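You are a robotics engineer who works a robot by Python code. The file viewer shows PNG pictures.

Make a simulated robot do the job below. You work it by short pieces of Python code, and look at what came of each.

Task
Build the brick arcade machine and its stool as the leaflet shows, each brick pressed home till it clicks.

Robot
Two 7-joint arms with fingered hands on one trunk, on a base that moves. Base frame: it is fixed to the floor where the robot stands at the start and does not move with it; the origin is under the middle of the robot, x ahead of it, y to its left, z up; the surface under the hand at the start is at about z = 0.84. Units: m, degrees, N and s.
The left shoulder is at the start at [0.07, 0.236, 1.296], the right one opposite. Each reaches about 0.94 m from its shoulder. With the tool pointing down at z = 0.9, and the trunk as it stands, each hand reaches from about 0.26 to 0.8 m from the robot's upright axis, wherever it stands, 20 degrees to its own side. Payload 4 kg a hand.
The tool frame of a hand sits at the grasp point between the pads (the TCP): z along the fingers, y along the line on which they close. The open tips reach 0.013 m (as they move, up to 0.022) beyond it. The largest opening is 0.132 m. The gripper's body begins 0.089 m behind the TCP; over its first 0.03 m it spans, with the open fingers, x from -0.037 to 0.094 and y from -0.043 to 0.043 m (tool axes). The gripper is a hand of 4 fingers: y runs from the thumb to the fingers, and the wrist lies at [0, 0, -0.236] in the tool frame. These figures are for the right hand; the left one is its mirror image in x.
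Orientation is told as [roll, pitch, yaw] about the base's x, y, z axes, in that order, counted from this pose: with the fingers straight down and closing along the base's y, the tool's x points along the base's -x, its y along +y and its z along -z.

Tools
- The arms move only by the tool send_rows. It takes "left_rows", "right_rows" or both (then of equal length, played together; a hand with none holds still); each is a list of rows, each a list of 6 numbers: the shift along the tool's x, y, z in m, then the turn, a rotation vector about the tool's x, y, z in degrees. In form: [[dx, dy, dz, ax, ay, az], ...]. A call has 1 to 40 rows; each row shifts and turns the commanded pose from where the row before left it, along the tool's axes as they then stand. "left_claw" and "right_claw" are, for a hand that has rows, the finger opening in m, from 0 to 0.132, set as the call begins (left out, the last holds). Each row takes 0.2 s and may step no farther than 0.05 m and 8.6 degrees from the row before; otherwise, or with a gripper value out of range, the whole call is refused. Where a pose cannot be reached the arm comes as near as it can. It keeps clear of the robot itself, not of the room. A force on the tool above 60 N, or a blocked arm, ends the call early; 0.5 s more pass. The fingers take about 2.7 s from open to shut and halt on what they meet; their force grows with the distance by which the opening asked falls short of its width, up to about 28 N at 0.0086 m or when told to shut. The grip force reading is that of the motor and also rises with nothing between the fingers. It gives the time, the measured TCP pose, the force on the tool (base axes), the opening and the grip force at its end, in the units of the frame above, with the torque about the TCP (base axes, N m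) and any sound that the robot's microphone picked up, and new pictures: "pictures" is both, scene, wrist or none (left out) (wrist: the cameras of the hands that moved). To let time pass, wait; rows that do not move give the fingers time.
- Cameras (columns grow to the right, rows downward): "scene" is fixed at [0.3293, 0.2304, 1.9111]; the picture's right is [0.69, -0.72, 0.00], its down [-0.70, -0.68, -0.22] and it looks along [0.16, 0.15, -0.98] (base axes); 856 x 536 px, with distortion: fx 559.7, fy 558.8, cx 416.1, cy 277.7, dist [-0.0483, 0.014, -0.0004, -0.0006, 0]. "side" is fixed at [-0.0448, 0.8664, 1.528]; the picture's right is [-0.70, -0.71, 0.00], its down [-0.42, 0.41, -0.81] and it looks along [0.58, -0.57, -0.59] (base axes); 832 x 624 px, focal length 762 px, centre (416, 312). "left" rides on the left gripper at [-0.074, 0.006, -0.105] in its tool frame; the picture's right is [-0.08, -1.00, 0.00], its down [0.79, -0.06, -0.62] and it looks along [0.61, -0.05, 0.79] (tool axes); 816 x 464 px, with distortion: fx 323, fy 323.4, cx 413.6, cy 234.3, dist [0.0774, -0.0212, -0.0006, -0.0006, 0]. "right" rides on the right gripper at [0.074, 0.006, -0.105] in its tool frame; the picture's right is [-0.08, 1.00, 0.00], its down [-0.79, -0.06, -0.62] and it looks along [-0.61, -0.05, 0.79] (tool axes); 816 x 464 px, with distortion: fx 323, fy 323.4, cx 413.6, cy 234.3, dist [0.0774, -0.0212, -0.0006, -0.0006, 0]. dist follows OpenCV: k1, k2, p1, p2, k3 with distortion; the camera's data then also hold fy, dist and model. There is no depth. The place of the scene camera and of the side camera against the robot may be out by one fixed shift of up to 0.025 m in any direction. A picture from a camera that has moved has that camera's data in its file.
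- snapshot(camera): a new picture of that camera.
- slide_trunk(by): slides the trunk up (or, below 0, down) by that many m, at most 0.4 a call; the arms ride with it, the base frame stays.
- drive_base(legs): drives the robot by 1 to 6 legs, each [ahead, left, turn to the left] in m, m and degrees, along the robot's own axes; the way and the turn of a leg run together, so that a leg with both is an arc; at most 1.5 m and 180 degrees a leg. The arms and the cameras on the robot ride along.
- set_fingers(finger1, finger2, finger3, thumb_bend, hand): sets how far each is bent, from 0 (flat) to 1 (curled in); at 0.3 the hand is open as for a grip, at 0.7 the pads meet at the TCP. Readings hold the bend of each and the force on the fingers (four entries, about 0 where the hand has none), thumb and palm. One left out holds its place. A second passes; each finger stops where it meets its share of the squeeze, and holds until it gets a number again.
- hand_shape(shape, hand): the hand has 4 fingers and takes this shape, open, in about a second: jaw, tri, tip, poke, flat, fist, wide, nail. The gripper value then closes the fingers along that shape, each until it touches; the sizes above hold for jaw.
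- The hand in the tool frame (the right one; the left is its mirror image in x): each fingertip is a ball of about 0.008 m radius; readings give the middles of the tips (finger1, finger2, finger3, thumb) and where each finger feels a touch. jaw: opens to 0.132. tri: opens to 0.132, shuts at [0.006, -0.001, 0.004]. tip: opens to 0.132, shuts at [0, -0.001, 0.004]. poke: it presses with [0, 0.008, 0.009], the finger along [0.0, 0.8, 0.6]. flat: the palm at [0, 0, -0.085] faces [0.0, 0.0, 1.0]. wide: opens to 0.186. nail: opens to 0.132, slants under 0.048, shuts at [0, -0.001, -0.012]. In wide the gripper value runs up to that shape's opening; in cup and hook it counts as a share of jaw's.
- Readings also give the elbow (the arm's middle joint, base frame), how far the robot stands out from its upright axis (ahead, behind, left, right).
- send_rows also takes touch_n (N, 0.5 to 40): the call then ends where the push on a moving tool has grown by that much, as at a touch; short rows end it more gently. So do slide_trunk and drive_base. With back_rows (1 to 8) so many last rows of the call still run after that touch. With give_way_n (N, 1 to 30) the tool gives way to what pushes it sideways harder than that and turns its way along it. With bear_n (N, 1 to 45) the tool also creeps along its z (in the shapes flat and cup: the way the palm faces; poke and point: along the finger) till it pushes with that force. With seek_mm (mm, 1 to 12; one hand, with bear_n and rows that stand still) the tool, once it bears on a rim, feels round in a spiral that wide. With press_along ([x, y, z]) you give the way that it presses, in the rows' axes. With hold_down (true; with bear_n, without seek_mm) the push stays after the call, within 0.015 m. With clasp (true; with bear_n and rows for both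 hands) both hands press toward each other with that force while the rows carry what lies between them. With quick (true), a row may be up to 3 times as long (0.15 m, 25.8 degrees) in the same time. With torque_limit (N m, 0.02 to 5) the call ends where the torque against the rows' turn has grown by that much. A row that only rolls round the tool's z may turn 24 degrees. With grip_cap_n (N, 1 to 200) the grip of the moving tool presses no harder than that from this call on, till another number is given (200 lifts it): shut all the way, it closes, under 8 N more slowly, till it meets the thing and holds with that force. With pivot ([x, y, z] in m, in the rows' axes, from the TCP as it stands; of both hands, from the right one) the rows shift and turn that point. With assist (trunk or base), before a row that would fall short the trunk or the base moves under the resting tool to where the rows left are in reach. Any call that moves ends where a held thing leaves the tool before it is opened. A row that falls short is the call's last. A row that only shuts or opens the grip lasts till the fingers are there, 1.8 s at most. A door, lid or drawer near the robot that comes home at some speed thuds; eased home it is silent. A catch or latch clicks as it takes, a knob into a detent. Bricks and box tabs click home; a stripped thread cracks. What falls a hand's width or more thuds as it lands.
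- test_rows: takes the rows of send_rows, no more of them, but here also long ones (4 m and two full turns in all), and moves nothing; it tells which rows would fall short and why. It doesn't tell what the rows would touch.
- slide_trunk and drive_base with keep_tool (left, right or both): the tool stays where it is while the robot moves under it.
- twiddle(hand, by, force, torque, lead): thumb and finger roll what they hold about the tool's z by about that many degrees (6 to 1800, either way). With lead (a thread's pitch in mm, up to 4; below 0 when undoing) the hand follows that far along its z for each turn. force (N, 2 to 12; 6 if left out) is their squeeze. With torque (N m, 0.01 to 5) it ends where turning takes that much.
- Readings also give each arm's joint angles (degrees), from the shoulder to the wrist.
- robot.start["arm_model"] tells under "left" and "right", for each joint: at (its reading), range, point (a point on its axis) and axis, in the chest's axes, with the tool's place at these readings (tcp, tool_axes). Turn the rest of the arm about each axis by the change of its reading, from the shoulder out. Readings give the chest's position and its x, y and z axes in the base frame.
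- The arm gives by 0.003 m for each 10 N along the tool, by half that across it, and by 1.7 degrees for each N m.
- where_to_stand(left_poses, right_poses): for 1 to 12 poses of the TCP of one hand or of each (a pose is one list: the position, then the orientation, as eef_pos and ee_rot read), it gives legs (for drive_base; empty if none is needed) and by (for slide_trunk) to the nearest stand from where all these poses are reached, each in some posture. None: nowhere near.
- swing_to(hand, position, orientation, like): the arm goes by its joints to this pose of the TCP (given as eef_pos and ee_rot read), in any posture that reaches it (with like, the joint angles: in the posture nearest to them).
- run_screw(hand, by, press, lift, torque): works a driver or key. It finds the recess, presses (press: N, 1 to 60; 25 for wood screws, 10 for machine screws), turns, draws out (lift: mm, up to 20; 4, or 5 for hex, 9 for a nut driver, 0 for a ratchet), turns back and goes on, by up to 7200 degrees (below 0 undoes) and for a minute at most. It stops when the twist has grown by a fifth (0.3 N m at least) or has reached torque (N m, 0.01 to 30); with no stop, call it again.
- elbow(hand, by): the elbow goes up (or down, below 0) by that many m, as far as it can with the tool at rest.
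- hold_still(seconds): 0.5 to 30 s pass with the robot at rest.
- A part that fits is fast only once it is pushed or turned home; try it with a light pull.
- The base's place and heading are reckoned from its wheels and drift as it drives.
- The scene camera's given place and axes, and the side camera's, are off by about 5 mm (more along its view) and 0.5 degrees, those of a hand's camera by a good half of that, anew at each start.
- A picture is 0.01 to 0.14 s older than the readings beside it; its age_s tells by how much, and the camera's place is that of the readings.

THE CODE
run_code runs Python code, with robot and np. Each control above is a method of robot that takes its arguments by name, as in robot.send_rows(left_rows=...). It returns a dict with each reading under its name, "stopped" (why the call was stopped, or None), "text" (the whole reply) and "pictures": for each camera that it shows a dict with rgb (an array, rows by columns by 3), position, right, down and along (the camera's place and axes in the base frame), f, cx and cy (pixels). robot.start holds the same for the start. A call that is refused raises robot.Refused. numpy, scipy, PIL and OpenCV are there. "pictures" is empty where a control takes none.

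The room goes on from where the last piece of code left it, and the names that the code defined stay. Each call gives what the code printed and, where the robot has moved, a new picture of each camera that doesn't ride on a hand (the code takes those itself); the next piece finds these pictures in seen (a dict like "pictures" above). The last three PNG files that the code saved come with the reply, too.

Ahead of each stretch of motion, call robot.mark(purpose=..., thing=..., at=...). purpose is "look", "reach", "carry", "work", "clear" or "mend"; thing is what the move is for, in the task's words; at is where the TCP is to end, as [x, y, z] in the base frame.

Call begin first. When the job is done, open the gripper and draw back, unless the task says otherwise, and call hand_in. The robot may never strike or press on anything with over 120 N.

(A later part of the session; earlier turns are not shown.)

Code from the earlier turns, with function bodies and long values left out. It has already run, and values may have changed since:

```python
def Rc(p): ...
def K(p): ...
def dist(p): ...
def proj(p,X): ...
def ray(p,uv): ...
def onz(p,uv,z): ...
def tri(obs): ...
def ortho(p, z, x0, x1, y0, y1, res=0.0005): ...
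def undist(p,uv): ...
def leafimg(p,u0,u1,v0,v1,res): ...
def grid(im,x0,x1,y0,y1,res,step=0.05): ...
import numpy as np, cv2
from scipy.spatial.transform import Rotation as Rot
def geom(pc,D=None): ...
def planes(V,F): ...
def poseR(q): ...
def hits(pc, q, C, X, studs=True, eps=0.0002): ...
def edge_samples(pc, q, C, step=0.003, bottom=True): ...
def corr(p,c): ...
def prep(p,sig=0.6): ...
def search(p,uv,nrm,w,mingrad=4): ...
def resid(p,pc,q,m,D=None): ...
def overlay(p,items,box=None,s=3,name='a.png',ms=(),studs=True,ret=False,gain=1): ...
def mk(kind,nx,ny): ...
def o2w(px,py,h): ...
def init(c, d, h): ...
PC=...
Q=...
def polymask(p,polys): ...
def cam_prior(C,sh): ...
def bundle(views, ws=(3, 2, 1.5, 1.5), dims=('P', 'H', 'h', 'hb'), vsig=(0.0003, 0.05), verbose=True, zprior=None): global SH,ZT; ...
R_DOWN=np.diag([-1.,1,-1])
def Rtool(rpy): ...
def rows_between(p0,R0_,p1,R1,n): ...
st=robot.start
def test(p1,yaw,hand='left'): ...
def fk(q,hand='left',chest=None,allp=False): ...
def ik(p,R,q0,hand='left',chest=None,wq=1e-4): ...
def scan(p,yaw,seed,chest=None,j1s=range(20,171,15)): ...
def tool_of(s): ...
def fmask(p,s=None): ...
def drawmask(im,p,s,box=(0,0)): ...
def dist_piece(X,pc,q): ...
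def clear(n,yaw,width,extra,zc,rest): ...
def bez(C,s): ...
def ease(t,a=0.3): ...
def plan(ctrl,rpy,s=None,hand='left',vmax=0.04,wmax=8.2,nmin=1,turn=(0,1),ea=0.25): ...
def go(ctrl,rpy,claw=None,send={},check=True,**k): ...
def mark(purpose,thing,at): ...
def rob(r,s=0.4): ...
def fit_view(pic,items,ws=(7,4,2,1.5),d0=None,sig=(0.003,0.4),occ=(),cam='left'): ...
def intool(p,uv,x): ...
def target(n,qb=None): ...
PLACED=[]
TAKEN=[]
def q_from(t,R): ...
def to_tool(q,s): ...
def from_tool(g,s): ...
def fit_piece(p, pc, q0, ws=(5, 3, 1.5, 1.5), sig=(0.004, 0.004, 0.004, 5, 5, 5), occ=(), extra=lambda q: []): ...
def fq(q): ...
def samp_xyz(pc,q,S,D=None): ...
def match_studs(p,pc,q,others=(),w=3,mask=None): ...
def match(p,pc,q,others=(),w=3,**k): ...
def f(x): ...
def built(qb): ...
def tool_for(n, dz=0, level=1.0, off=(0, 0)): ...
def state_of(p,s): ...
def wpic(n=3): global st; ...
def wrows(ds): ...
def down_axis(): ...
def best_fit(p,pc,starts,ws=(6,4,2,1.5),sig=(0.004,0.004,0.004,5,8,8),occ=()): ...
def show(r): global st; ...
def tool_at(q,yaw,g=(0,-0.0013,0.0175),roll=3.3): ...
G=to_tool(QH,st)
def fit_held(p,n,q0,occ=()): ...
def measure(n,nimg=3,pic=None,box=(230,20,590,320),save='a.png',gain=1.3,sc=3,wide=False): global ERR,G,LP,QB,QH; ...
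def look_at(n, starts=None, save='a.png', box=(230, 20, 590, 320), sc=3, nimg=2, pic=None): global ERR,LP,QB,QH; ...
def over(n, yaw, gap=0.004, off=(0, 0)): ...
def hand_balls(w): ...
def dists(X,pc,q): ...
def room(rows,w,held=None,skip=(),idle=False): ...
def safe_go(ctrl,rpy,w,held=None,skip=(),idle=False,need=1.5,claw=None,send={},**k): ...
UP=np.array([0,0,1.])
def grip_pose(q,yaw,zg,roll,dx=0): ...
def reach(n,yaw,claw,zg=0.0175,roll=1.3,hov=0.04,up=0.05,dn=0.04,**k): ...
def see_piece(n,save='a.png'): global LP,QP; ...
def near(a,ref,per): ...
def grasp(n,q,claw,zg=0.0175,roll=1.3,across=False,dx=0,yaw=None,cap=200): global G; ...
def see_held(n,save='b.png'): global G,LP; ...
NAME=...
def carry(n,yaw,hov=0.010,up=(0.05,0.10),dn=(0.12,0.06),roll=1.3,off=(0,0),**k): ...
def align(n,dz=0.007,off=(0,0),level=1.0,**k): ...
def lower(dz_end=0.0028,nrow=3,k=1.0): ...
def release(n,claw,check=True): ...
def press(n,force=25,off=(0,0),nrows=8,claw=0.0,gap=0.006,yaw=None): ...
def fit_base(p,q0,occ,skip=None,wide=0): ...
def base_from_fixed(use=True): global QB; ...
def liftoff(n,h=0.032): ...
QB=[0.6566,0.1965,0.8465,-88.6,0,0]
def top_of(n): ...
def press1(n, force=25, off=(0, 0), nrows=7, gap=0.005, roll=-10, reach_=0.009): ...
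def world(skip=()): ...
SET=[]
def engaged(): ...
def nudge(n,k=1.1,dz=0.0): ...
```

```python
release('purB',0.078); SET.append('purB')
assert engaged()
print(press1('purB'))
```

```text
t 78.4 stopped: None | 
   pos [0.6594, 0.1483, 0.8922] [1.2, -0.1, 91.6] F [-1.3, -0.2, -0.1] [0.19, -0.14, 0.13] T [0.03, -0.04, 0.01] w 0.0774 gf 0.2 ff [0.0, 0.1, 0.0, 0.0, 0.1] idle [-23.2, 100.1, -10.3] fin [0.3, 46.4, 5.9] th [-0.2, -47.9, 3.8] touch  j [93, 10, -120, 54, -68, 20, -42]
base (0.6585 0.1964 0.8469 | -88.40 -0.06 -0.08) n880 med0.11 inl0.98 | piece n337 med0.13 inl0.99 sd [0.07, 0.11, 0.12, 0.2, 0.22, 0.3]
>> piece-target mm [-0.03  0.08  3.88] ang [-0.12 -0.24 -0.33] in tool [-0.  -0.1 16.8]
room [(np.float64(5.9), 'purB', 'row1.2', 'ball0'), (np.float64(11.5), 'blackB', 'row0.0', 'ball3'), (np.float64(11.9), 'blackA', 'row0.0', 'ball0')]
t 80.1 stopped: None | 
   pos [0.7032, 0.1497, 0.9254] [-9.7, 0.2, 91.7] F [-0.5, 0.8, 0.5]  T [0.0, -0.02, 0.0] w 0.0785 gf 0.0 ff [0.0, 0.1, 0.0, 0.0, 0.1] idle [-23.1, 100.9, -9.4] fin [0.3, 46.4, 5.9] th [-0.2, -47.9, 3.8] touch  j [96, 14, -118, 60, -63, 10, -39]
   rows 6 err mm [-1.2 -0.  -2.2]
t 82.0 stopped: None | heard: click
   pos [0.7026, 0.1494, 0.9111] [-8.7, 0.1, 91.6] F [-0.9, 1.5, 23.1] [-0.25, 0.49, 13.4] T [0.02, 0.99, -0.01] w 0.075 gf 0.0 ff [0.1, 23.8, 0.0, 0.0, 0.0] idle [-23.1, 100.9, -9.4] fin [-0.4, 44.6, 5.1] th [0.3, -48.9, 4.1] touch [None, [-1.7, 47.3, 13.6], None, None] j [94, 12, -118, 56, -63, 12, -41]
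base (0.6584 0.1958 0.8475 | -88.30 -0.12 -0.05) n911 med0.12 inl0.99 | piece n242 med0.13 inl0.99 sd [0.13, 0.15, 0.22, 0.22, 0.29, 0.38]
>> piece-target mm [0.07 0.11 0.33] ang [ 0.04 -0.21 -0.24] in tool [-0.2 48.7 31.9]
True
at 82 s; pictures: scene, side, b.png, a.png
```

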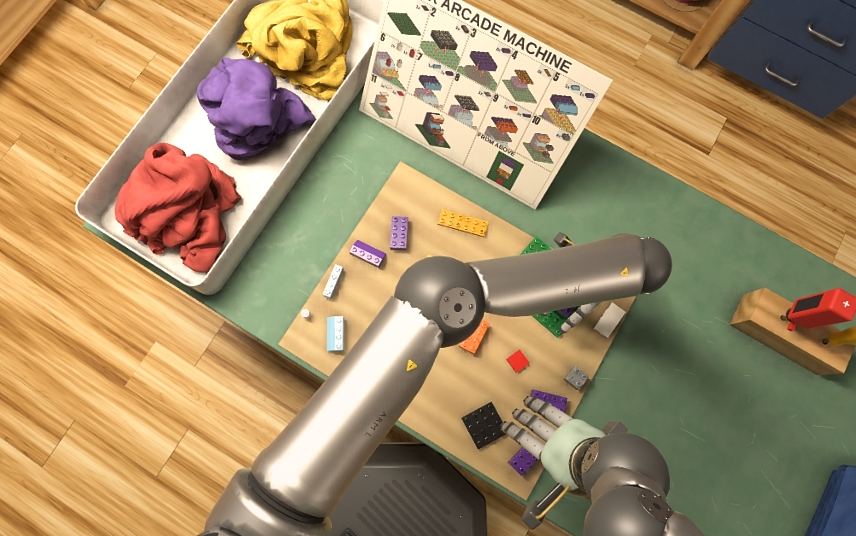

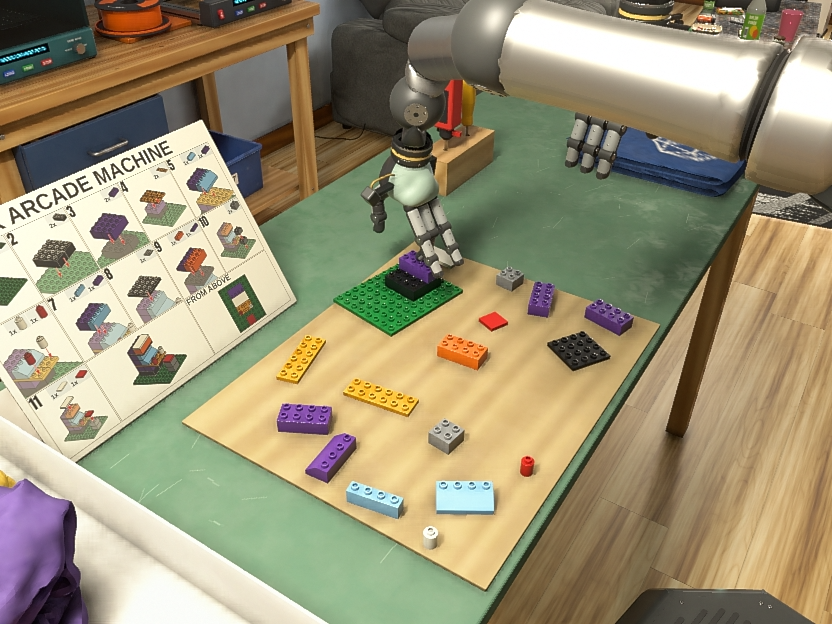

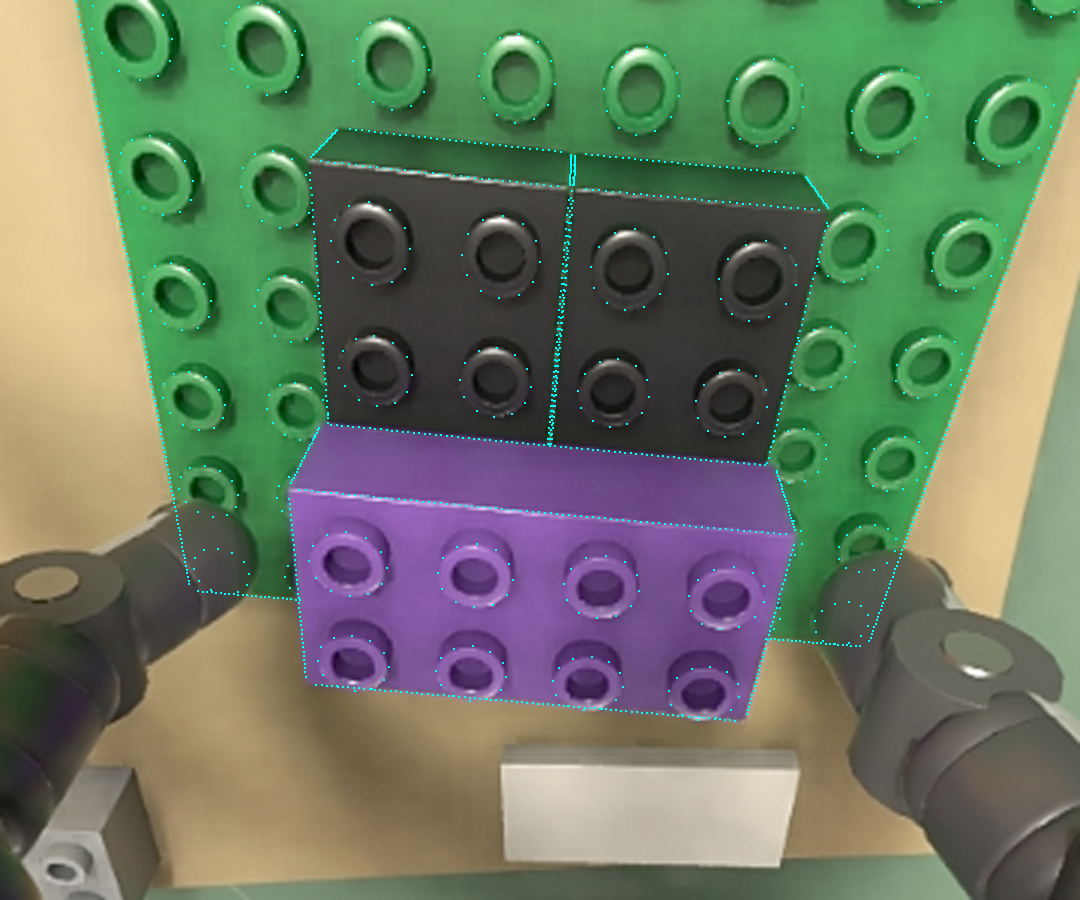

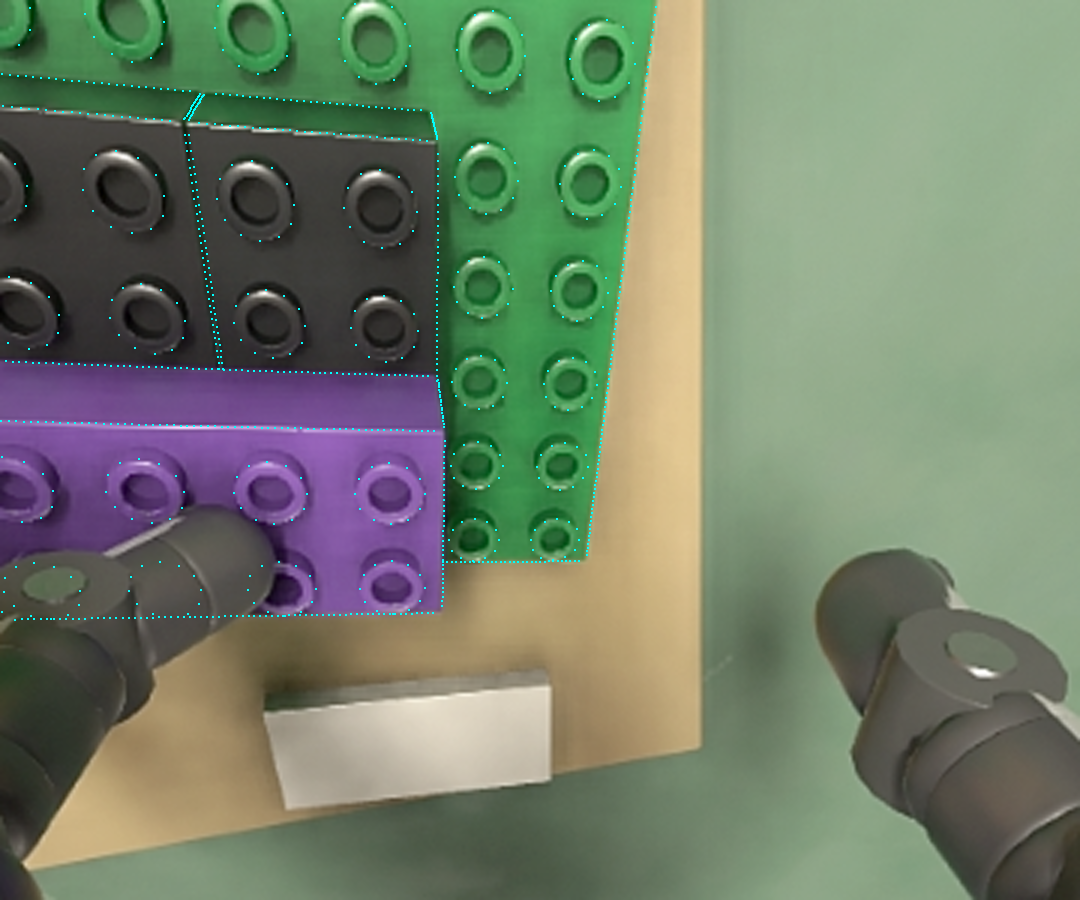

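```python
PLACED.append('purB')
def reach(n,yaw,claw,zg=0.0175,roll=1.3,hov=0.04,up=(0.04,0.07),dn=(0.05,0.02),loaded=None,both=None,see=True,**k):
    global st
    T,rpy=grip_pose(Q[n],yaw,zg,roll); mark('reach',NAME[n],T); p1=T+UP*hov; k.setdefault('turn',(0.1,0.95))
    p0=np.array(st['left_eef_pos']); w0=st['left_gripper_width']
    # the room is checked from where the hand is; the rows start from where it is aimed (lower, while it presses)
    rows=plan([p0+UP*up[0],p0+UP*up[1],p1+UP*dn[0],p1+UP*dn[1],p1],rpy,**k)
    c=min(room(rows[2:] and rows,w,skip=())[0:] for w in (w0,claw)); print('room',c)
    c2=room_from(rows,(w0,claw),2); print('room after row 2',c2); assert c2[0][0]>3
    if loaded:
        st=dict(st); st['left_eef_pos']=list(p0-UP*loaded[0]); st['left_ee_rot']=[loaded[1],0,st['left_ee_rot'][2]]; p0=p0-UP*loaded[0]; up=(up[0]+loaded[0],up[1]+loaded[0])
    rows=plan([p0+UP*up[0],p0+UP*up[1],p1+UP*dn[0],p1+UP*dn[1],p1],rpy,**k); kw=dict(left_rows=rows)
    if both is not None:
        k2=dict(k); k2['nmin']=len(rows); k2['turn']=(0,1); kw['right_rows']=plan(both[0],both[1],hand='right',**k2); assert len(kw['right_rows'])==len(rows)
    t=robot.test_rows(**kw)['text']
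    if 'fall short' in t: print(t); raise RuntimeError('reach')
    r=show(robot.send_rows(left_claw=float(claw),**kw)); print('   rows',len(rows),'err mm',np.round((np.array(r['left_eef_pos'])-p1)*1e3,1))
    return see_piece(n) if see else None
def room_from(rows,ws,k):
    global st
    s0=st; T,R=tool_of(st)
    for r_ in rows[:k]: T=T+R@np.array(r_[:3]); R=R@Rot.from_rotvec(np.radians(r_[3:])).as_matrix()
    st=dict(st); st['left_eef_pos']=list(T); st['left_ee_rot']=list(Rot.from_matrix(R@R_DOWN).as_euler('xyz',degrees=True))
    c=min(room(rows[k:],w) for w in ws); st=s0; return c
def room_at(n,yaw,w,zg=0.0175,roll=1.3,idle=True):
    global st
    s0=st; T,rpy=grip_pose(Q[n],yaw,zg,roll); st=dict(st); st['left_eef_pos']=list(T); st['left_ee_rot']=rpy
    c=room([[0]*6],w,skip=(n,),idle=idle); st=s0; return c
print(room_at('purA',Q['purA'][3]+270,0.076))
q=reach('purA',Q['purA'][3]+270,0.076,loaded=(0.009,-10))
base_from_fixed()
```

```text
[(np.float64(5.1), 'pslope', 'row0.0', 'ball14'), (np.float64(10.0), 'yelB', 'row0.0', 'ball18'), (np.float64(47.1), 'greyA', 'row0.0', 'ball6')]
room [(np.float64(-3.1), 'purB', 'row0.0', 'ball0'), (np.float64(16.1), 'blackA', 'row0.0', 'ball0'), (np.float64(16.2), 'blackB', 'row0.0', 'ball0')]
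room after row 2 [(np.float64(20.3), 'purB', 'row0.0', 'ball0'), (np.float64(20.6), 'purA', 'row11.8', 'ball3'), (np.float64(30.5), 'pslope', 'row11.8', 'ball0')]
t 85.8 stopped: None | 
   pos [0.534, 0.4756, 0.901] [1.7, 0.0, 130.8] F [-0.7, 0.4, 0.8]  T [0.03, 0.0, -0.01] w 0.0776 gf 0.1 ff [0.1, 0.1, 0.0, 0.1, 0.1] idle [-23.1, 100.9, -9.4] fin [-0.2, 46.0, 5.2] th [0.7, -47.9, 4.5] touch  j [97, 59, -118, 80, -70, 9, -29]
   rows 14 err mm [-0.   0.8 -2.8]
piece purA (0.5345 0.4748 0.8469 | -139.44 -0.04 -0.06) moved mm [ 0.4 -0.   0.6] yaw 0.04 {'n': 306, 'med': 0.1, 'inl': 1.0, 'sd': array([0.09, 0.1 , 0.22, 0.15, 0.14, 0.14])}
   scene (0.6527 0.1970 0.8468 | -89.04) 157 0.99
   side (0.6524 0.1974 0.8468 | -89.25) 171 0.96
   work moved mm [-6.   1.6] deg -0.9
at 86 s; pictures: scene, side, a.png
```

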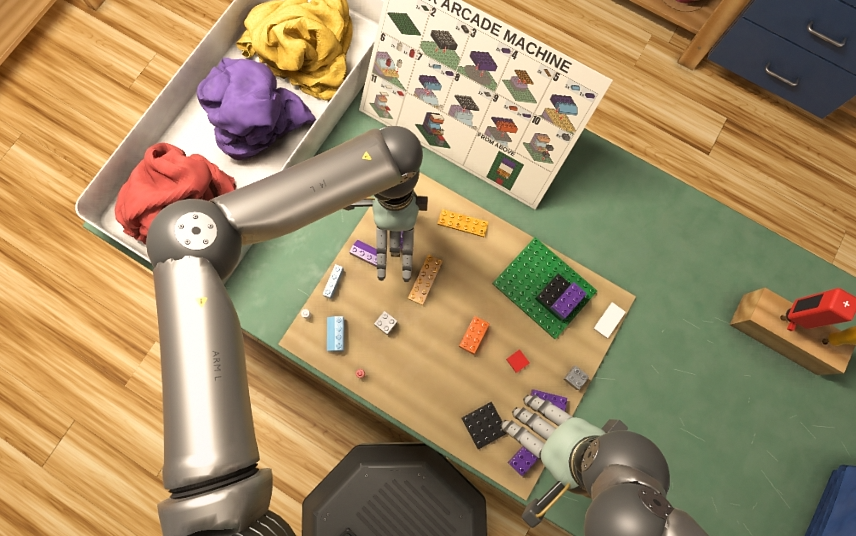

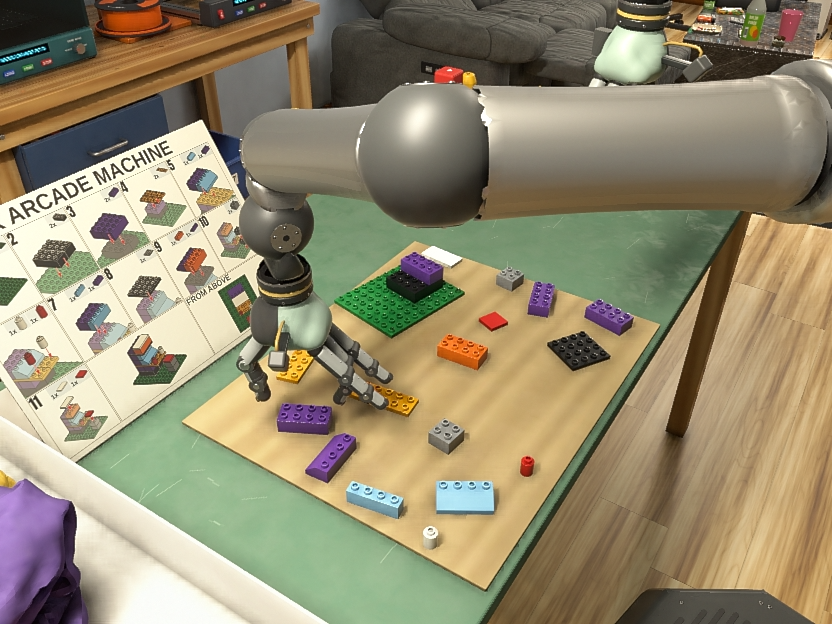

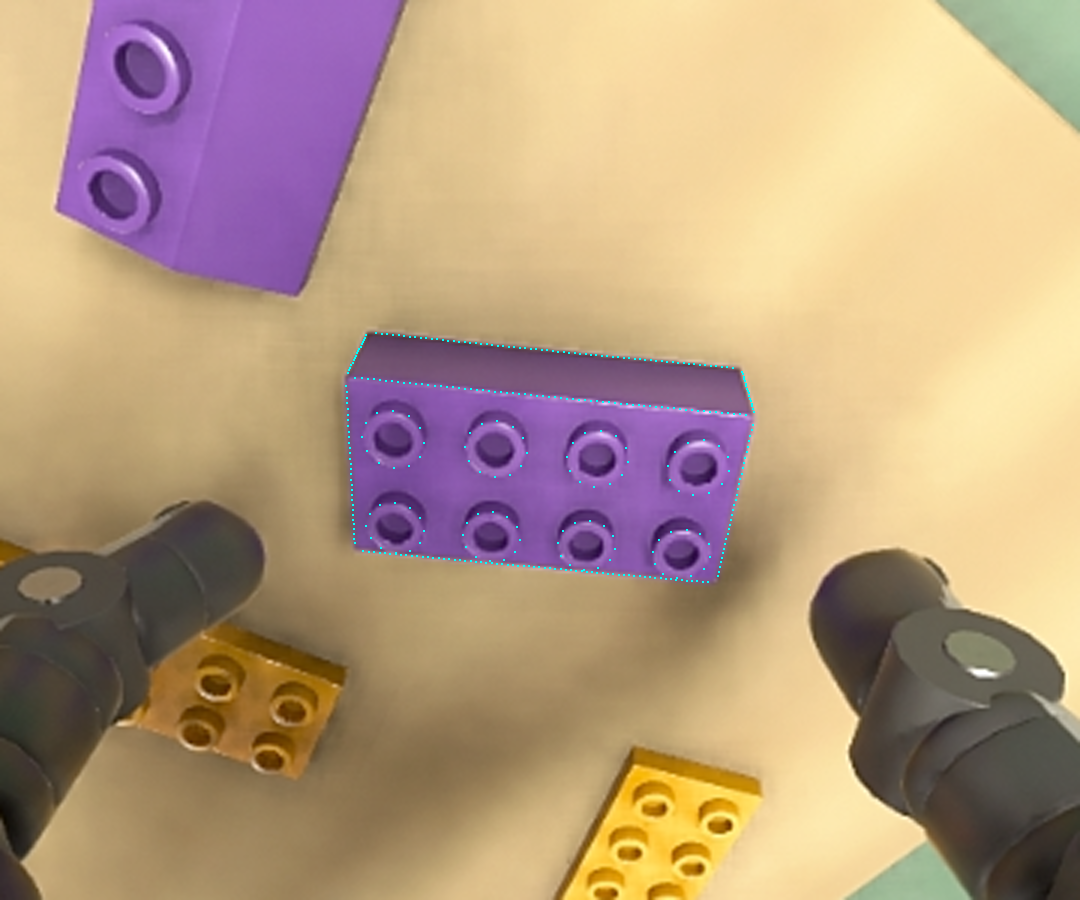

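```python
lib14=r'''
def plan(ctrl,rpy,s=None,hand='left',vmax=0.04,wmax=8.2,nmin=1,turn=(0,1),ea=0.25,pre=0,post=0):
    # pre, post: straight upright stretches before and after the curve (ctrl[-1] is the very end)
    s=s or st; p0=np.array(s[hand+'_eef_pos']); r0=np.array(s[hand+'_ee_rot'],float); r1=np.array(rpy,float)
    if hand=='left' and r0[2]<-60: r0[2]+=360
    C=[p0+[0,0,pre]]+[np.array(c,float) for c in ctrl]; pe=C[-1].copy(); C[-1]=pe+[0,0,post]
    B=np.r_[[p0],bez(C,np.linspace(0,1,400)),[pe]]; L=np.r_[0,np.cumsum(np.linalg.norm(np.diff(B,axis=0),axis=1)+1e-12)]
    a,b=turn
    if pre: a=max(a,pre/L[-1])
    if post: b=min(b,1-post/L[-1])
    for n in range(nmin,41):
        t=ease(np.linspace(0,1,n+1),ea) if n>2 else np.linspace(0,1,n+1)
        Pp=np.stack([np.interp(t*L[-1],L,B[:,k]) for k in range(3)],1)
        w=np.clip((t-a)/(b-a),0,1); Rs=[Rtool(r0+(r1-r0)*k) for k in w]
        rows=[[float(x) for x in np.r_[Rs[i].T@(Pp[i+1]-Pp[i]),np.degrees(Rot.from_matrix(Rs[i].T@Rs[i+1]).as_rotvec())]] for i in range(n)]
        A=np.array(rows)
        if np.linalg.norm(A[:,:3],axis=1).max()<=vmax and np.linalg.norm(A[:,3:],axis=1).max()<=wmax: return rows
    raise ValueError('too long')
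def reach(n,yaw,claw,zg=0.0175,roll=1.3,hov=0.04,up=0.06,dn=0.04,loaded=None,both=None,see=True,pre=0.024,dx=0,**k):
    global st
    T,rpy=grip_pose(Q[n],yaw,zg,roll,dx); mark('reach',NAME[n],T); p1=T+UP*hov; k.setdefault('turn',(0.1,0.97)); k.setdefault('ea',0.3)
    p0=np.array(st['left_eef_pos']); w0=st['left_gripper_width']
    rows=plan([p0+UP*up,p1+UP*dn,p1],rpy,pre=pre,**k)
    c2=room_from(rows,(w0,claw),3); print('room after row 3',[(float(a[0]),)+a[1:] for a in c2]); assert c2[0][0]>3
    if loaded:
        st=dict(st); st['left_eef_pos']=list(p0-UP*loaded[0]); st['left_ee_rot']=[loaded[1],0,st['left_ee_rot'][2]]; pre+=loaded[0]
    rows=plan([p0+UP*up,p1+UP*dn,p1],rpy,pre=pre,**k); kw=dict(left_rows=rows)
    if both is not None:
        kw['right_rows']=plan(both[0],both[1],hand='right',nmin=len(rows)); assert len(kw['right_rows'])==len(rows)
    t=robot.test_rows(**kw)['text']
    if 'fall short' in t: print(t); raise RuntimeError('reach')
    r=show(robot.send_rows(left_claw=float(claw),**kw)); print('   rows',len(rows),'err mm',np.round((np.array(r['left_eef_pos'])-p1)*1e3,1))
    return see_piece(n) if see else None
def carry(n,yaw,hov=0.009,up=0.07,dn=0.07,roll=1.3,off=(0,0),pre=0.022,post=0.008,**k):
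    t=target(n,QB); qh=from_tool(G,st); y0=st['left_ee_rot'][2]; y0+=360*(y0<-60)
    per=90 if PC[n]['nx']==PC[n]['ny'] else (360 if PC[n]['kind']=='slope' else 180)
    yw=near(y0+t[3]-qh[3],yaw,per) if PC[n]['kind']!='round' else yaw
    assert abs(yw-yaw)<15,yw
    rpy=[roll,0,yw]; T=np.array(t[:3])-Rtool(rpy)@G[0]; mark('carry',NAME[n],T+UP*0.0034)
    p0=np.array(st['left_eef_pos']); p1=T+UP*hov+np.r_[off,0]; k.setdefault('turn',(0.12,0.88)); k.setdefault('need',1.5); k.setdefault('ea',0.3)
    safe_go([p0+UP*up,p1+UP*dn,p1],rpy,st['left_gripper_width']+0.004,held=n,idle=True,pre=pre,post=post,**k)
    measure(n)
def safe_go(ctrl,rpy,w,held=None,skip=(),idle=False,need=1.5,claw=None,send={},**k):
    rows=plan(ctrl,rpy,**k); c=room(rows,w,held,skip,idle); print('room',[(float(a[0]),)+a[1:] for a in c[:2]])
    if c[0][0]<need: raise RuntimeError('too close')
    return go(ctrl,rpy,claw=claw,send=send,**k)
def lower(dz_end=0.0036,nrow=3,k=1.0):
    e=ERR; dz=e[2]-dz_end
    return show(robot.send_rows(left_rows=wrows([[-k*e[0],-k*e[1],-dz*0.1]]+[[0,0,-dz*0.9/nrow]]*nrow)))
def engaged(): return np.hypot(*ERR[:2])<0.00055 and ERR[2]<0.0042
'''
exec(lib14)
grasp('purA',q,0.042)
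carry('purA',91,hov=0.010,off=(0,0.005))
```

```text
room [(14.8, 'pslope', 'row2.5', 'ball0'), (15.7, 'yelB', 'row3.8', 'ball9')]
t 87.0 stopped: None | 
   pos [0.5352, 0.474, 0.8637] [1.3, 0.0, 130.7] F [0.3, -0.6, -0.2]  T [0.01, -0.01, -0.03] w 0.0776 gf 0.1 ff [0.0, 0.0, 0.0, 0.0, 0.0] idle [-23.1, 100.9, -9.4] fin [-0.2, 46.0, 5.2] th [0.7, -47.9, 4.5] touch  j [93, 58, -118, 78, -65, 8, -28]
   rows 4 err mm [ 0.8 -0.7 -0.8]
t 88.9 stopped: None | 
   pos [0.535, 0.474, 0.8638] [1.3, 0.0, 130.7] F [0.8, 0.4, 0.2] [0.15, 0.01, -0.22] T [-0.01, 0.0, -0.01] w 0.0564 gf 27.9 ff [0.1, 27.7, 0.0, 0.0, 27.7] idle [-23.0, 81.8, 1.9] fin [-0.1, 36.0, 4.8] th [-0.1, -39.0, 4.1] touch [None, [-0.7, 31.6, 5.4], None, [0.2, -32.0, 2.6]] j [93, 58, -118, 78, -65, 8, -28]
held (0.5338 0.4760 0.8474 | -139.30 -0.29 -0.06) {'n': 290, 'med': 0.15, 'inl': 0.99, 'sd': array([0.11, 0.12, 0.17, 0.22, 0.27, 0.28])} in tool [-0.6 -0.7 17.1]
room [(2.3, 'purB', 'row12.8', 'ball22'), (4.9, 'pslope', 'row0.0', 'ball14')]
t 92.8 stopped: None | 
   pos [0.6527, 0.1828, 0.8992] [0.9, 0.2, 90.7] F [0.1, -0.1, -0.3]  T [-0.02, 0.01, 0.03] w 0.0563 gf 28.5 ff [0.0, 27.3, 0.0, 0.0, 27.3] idle [-22.7, 78.0, 3.7] fin [-0.1, 36.0, 4.8] th [-0.1, -39.0, 4.1] touch [None, [-0.1, 31.9, 5.0], None, [0.0, -32.1, 3.4]] j [93, 17, -117, 59, -69, 17, -45]
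   rows 14 err mm [-0.6 -3.1 -0.7]
base (0.6528 0.1974 0.8464 | -89.19 -0.21 0.00) n1075 med0.13 inl0.97 | held n296 med0.18 inl0.98 sd [0.09, 0.14, 0.16, 0.22, 0.24, 0.33]
>> held-target mm [-0.32  3.13 10.91] yaw -0.31 tilt [-0.62  0.05] | in tool mm [-0.8 -0.7 16.8]
at 93 s; pictures: scene, side, b.png, a.png
```

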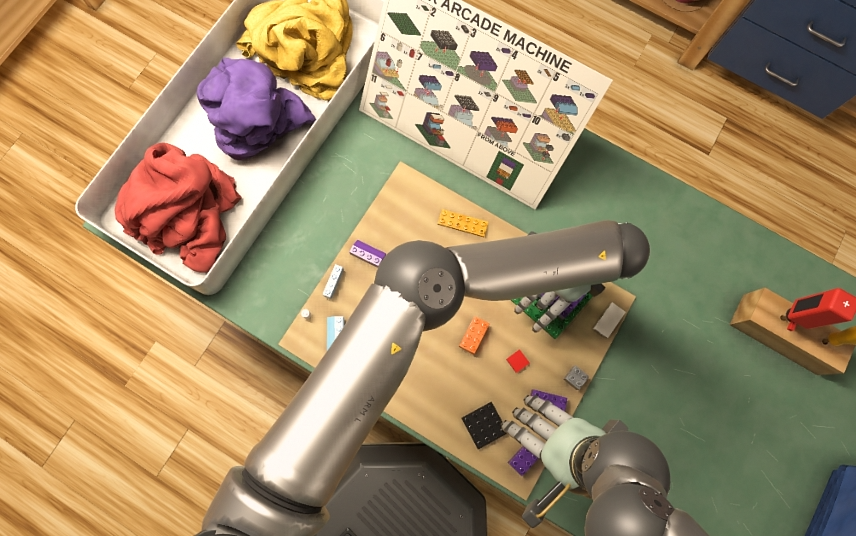

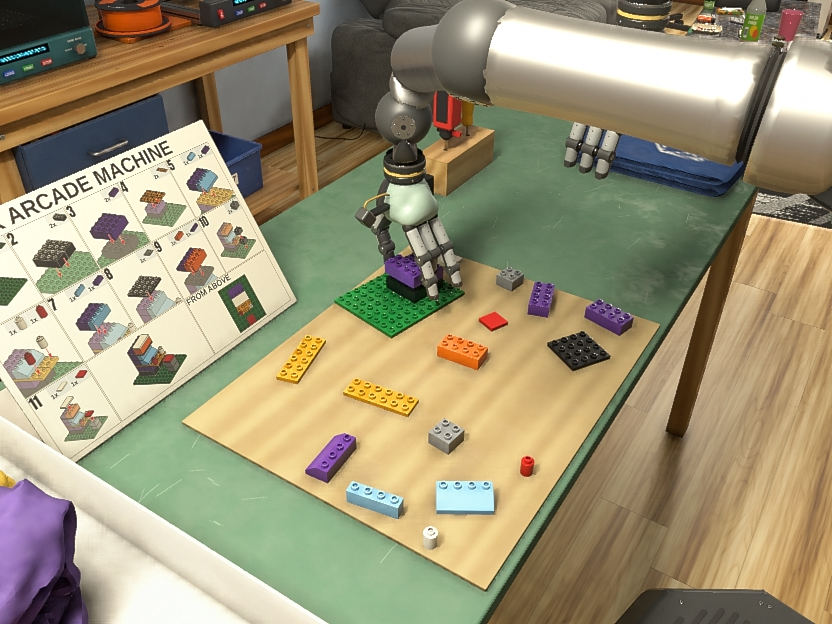

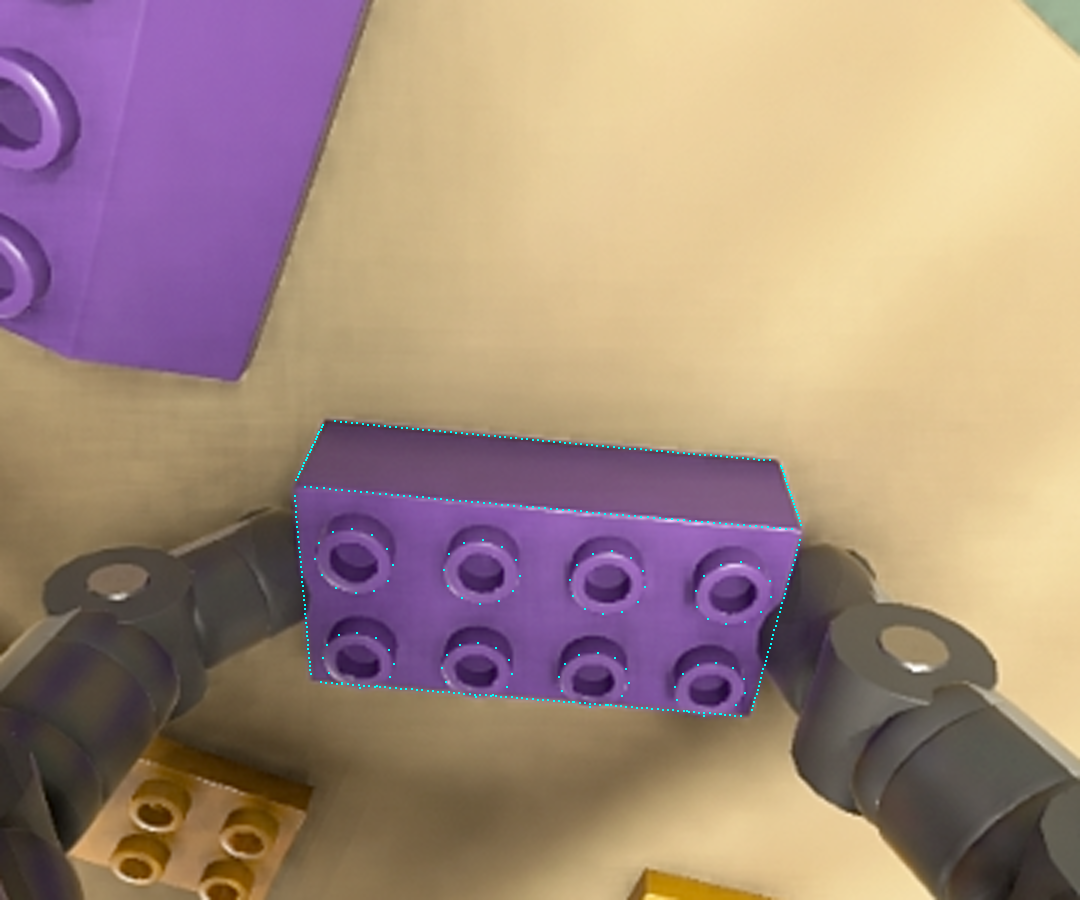

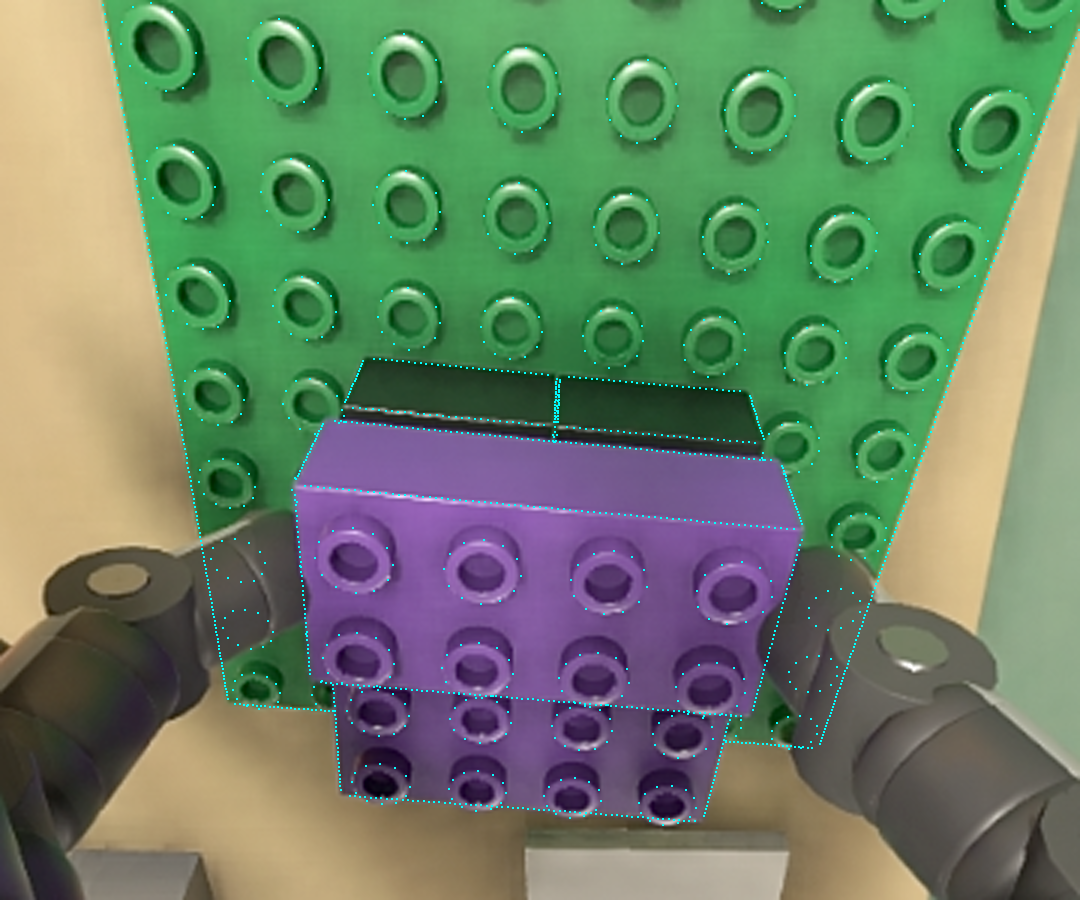

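```python
def settle(n,off=(0,0),dz=0.0058,level=1.0,dz_end=0.0036):
    if np.hypot(*ERR[:2])>0.0012 or ERR[2]>0.008 or abs(ERR[3])>0.4 or np.hypot(*ERR[4:])>1.2: align(n,dz,off=off,level=level,save=None)
    lower(dz_end,nrow=2); measure(n)
    print('engaged',engaged()); return engaged()
settle('purA',off=(0,0.0005))
```

```text
t 93.7 stopped: None | 
   pos [0.6524, 0.1805, 0.8961] [1.2, -0.9, 90.7] F [0.6, 0.6, -0.7]  T [0.0, 0.03, 0.0] w 0.0563 gf 27.8 ff [0.0, 27.3, 0.1, 0.0, 27.2] idle [-22.7, 78.0, 3.7] fin [-0.1, 36.0, 4.8] th [-0.1, -39.0, 4.1] touch [None, [0.1, 31.9, 5.0], None, [-0.5, -32.6, 2.2]] j [93, 15, -118, 58, -69, 16, -45]
   rows 3 err mm [-0.2 -0.6  1.4]
base (0.6529 0.1973 0.8487 | -89.29 -0.16 -0.01) n1062 med0.13 inl0.97 | held n296 med0.18 inl0.98 sd [0.09, 0.14, 0.17, 0.22, 0.24, 0.33]
>> held-target mm [-1.09  0.92  6.49] yaw -0.29 tilt [0.54 0.31] | in tool mm [-0.8 -0.7 16.8]
t 94.6 stopped: None | 
   pos [0.6536, 0.1804, 0.8918] [1.2, -0.9, 90.7] F [-0.1, -0.5, 1.3]  T [-0.02, -0.01, 0.08] w 0.0563 gf 27.7 ff [0.0, 27.4, 0.0, 0.0, 27.2] idle [-22.7, 78.0, 3.7] fin [-0.1, 36.0, 4.8] th [-0.1, -39.0, 4.1] touch [None, [0.3, 32.9, 5.6], None, [-0.4, -31.5, 2.0]] j [92, 15, -118, 57, -69, 17, -45]
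base (0.6538 0.1982 0.8474 | -89.09 -0.15 -0.02) n1053 med0.12 inl0.98 | held n296 med0.17 inl0.98 sd [0.09, 0.14, 0.18, 0.22, 0.25, 0.34]
>> held-target mm [-0.01  0.17  3.93] yaw -0.18 tilt [-0.18  0.17] | in tool mm [-0.6 -0.7 16.6]
engaged True
at 95 s; pictures: scene, side, a.png
```

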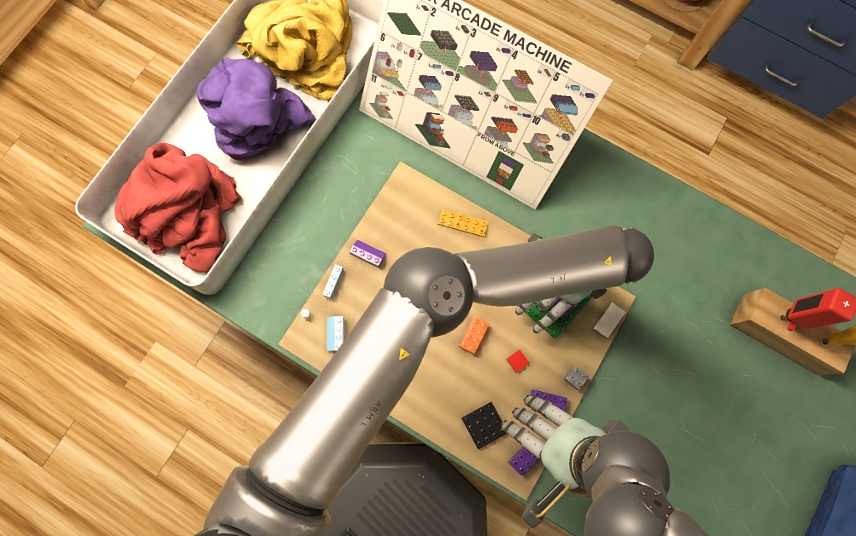

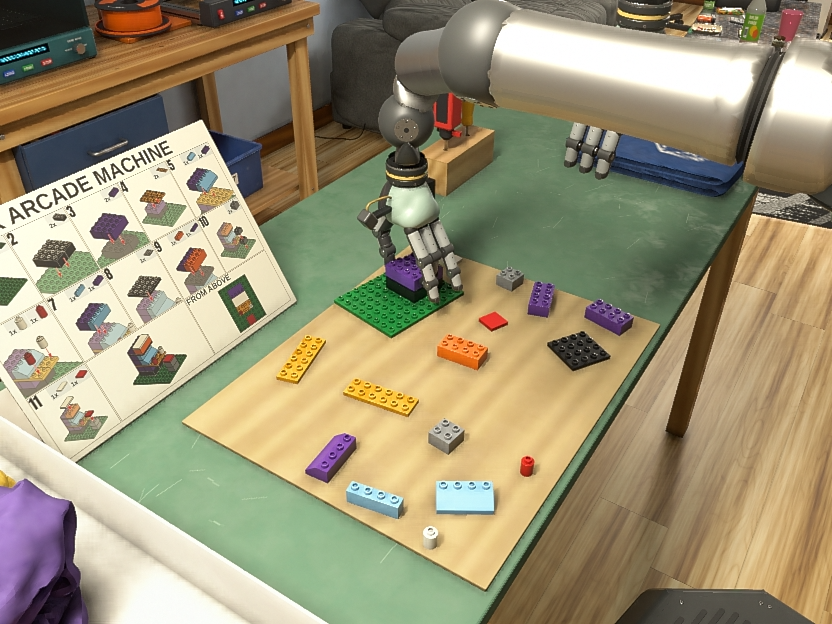

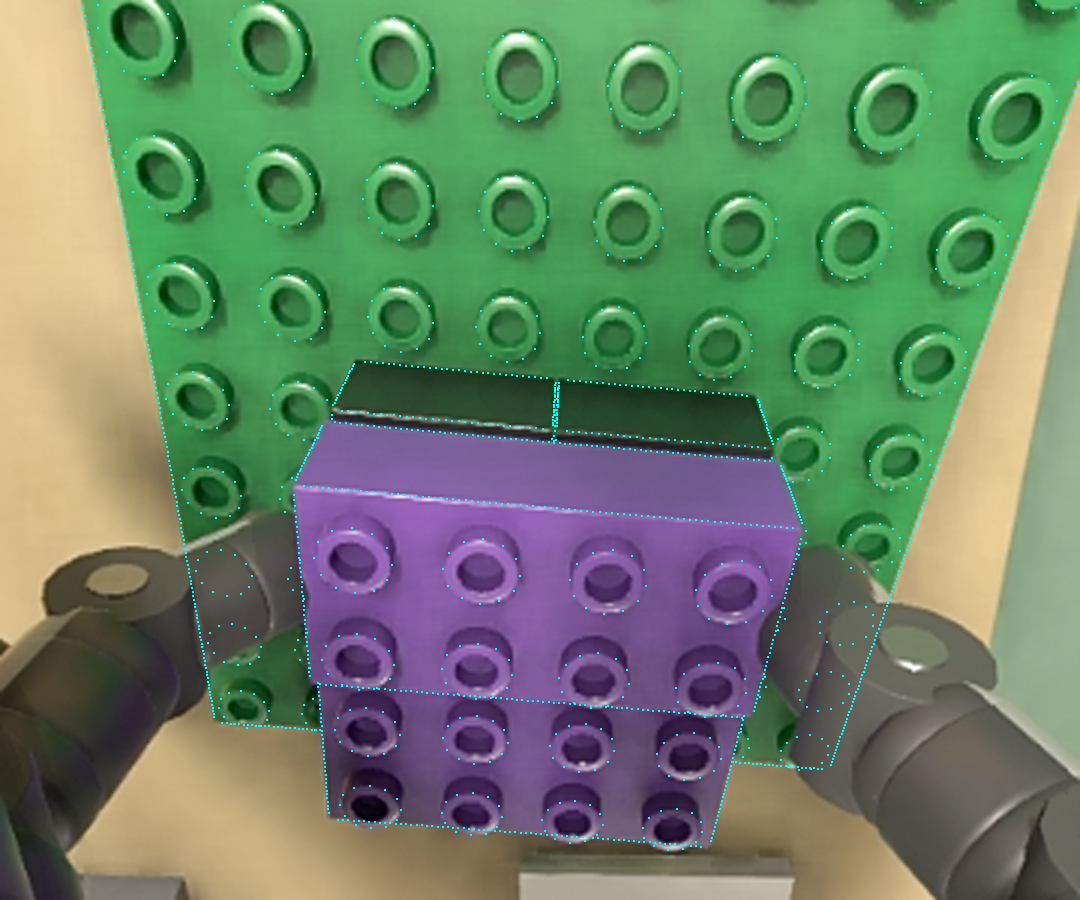

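```python
def finish(n,claw,**k):
    release(n,claw); SET.append(n)
    assert engaged(),'not engaged'
    ok=press1(n,**k); print('click',ok)
    if ok and ERR[2]<0.0012: PLACED.append(n)
    print(PLACED)
finish('purA',0.078)
```

```text
t 96.2 stopped: None | 
   pos [0.6535, 0.1817, 0.8919] [1.2, -0.9, 90.7] F [0.3, -0.1, 0.7] [0.01, -0.02, 0.99] T [-0.01, 0.0, -0.03] w 0.0785 gf 0.0 ff [0.0, 0.0, 0.1, 0.1, 0.0] idle [-22.8, 101.0, -10.4] fin [-1.0, 47.0, 5.6] th [0.7, -49.3, 3.3] touch  j [92, 15, -118, 57, -69, 17, -45]
base (0.6545 0.1979 0.8467 | -89.05 -0.16 -0.09) n1090 med0.12 inl1.00 | piece n337 med0.15 inl0.99 sd [0.08, 0.12, 0.13, 0.2, 0.25, 0.31]
>> piece-target mm [-0.04  0.13  3.77] ang [-0.15 -0.15 -0.04] in tool [-0.5 -1.2 15.8]
room [(6.6, 'purA', 'row0.0', 'ball3'), (10.4, 'blackB', 'row0.0', 'ball3')]
t 97.8 stopped: None | 
   pos [0.7002, 0.1808, 0.9269] [-9.9, 0.2, 90.7] F [-0.7, -0.2, -0.3]  T [0.02, 0.02, 0.07] w 0.0785 gf 0.0 ff [0.1, 0.1, 0.1, 0.0, 0.0] idle [-22.9, 101.8, -12.4] fin [-1.0, 47.0, 5.6] th [0.7, -49.3, 3.3] touch  j [95, 19, -116, 62, -64, 8, -43]
   rows 6 err mm [ 0.2 -1.8 -0.2]
t 99.7 stopped: None | heard: click
   pos [0.6992, 0.1816, 0.9106] [-8.5, 0.0, 90.7] F [-1.1, 2.5, 25.6] [-1.04, 1.83, 13.45] T [0.04, 1.16, -0.13] w 0.0764 gf 0.0 ff [0.1, 25.4, 0.1, 0.0, 0.0] idle [-22.9, 101.8, -12.4] fin [-0.5, 45.8, 5.1] th [0.7, -49.3, 3.3] touch [None, [0.6, 47.5, 13.2], None, None] j [93, 17, -116, 58, -63, 10, -45]
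base (0.6538 0.1983 0.8470 | -89.04 -0.07 0.00) n1088 med0.11 inl1.00 | piece n243 med0.16 inl0.94 sd [0.14, 0.16, 0.24, 0.22, 0.33, 0.4]
>> piece-target mm [0.24 0.37 0.52] ang [ 0.2  -0.08 -0.51] in tool [-0.4 49.4 31.5]
click True
['blackB', 'blackA', 'purB', 'purA']
at 100 s; pictures: scene, side, b.png, a.png
```

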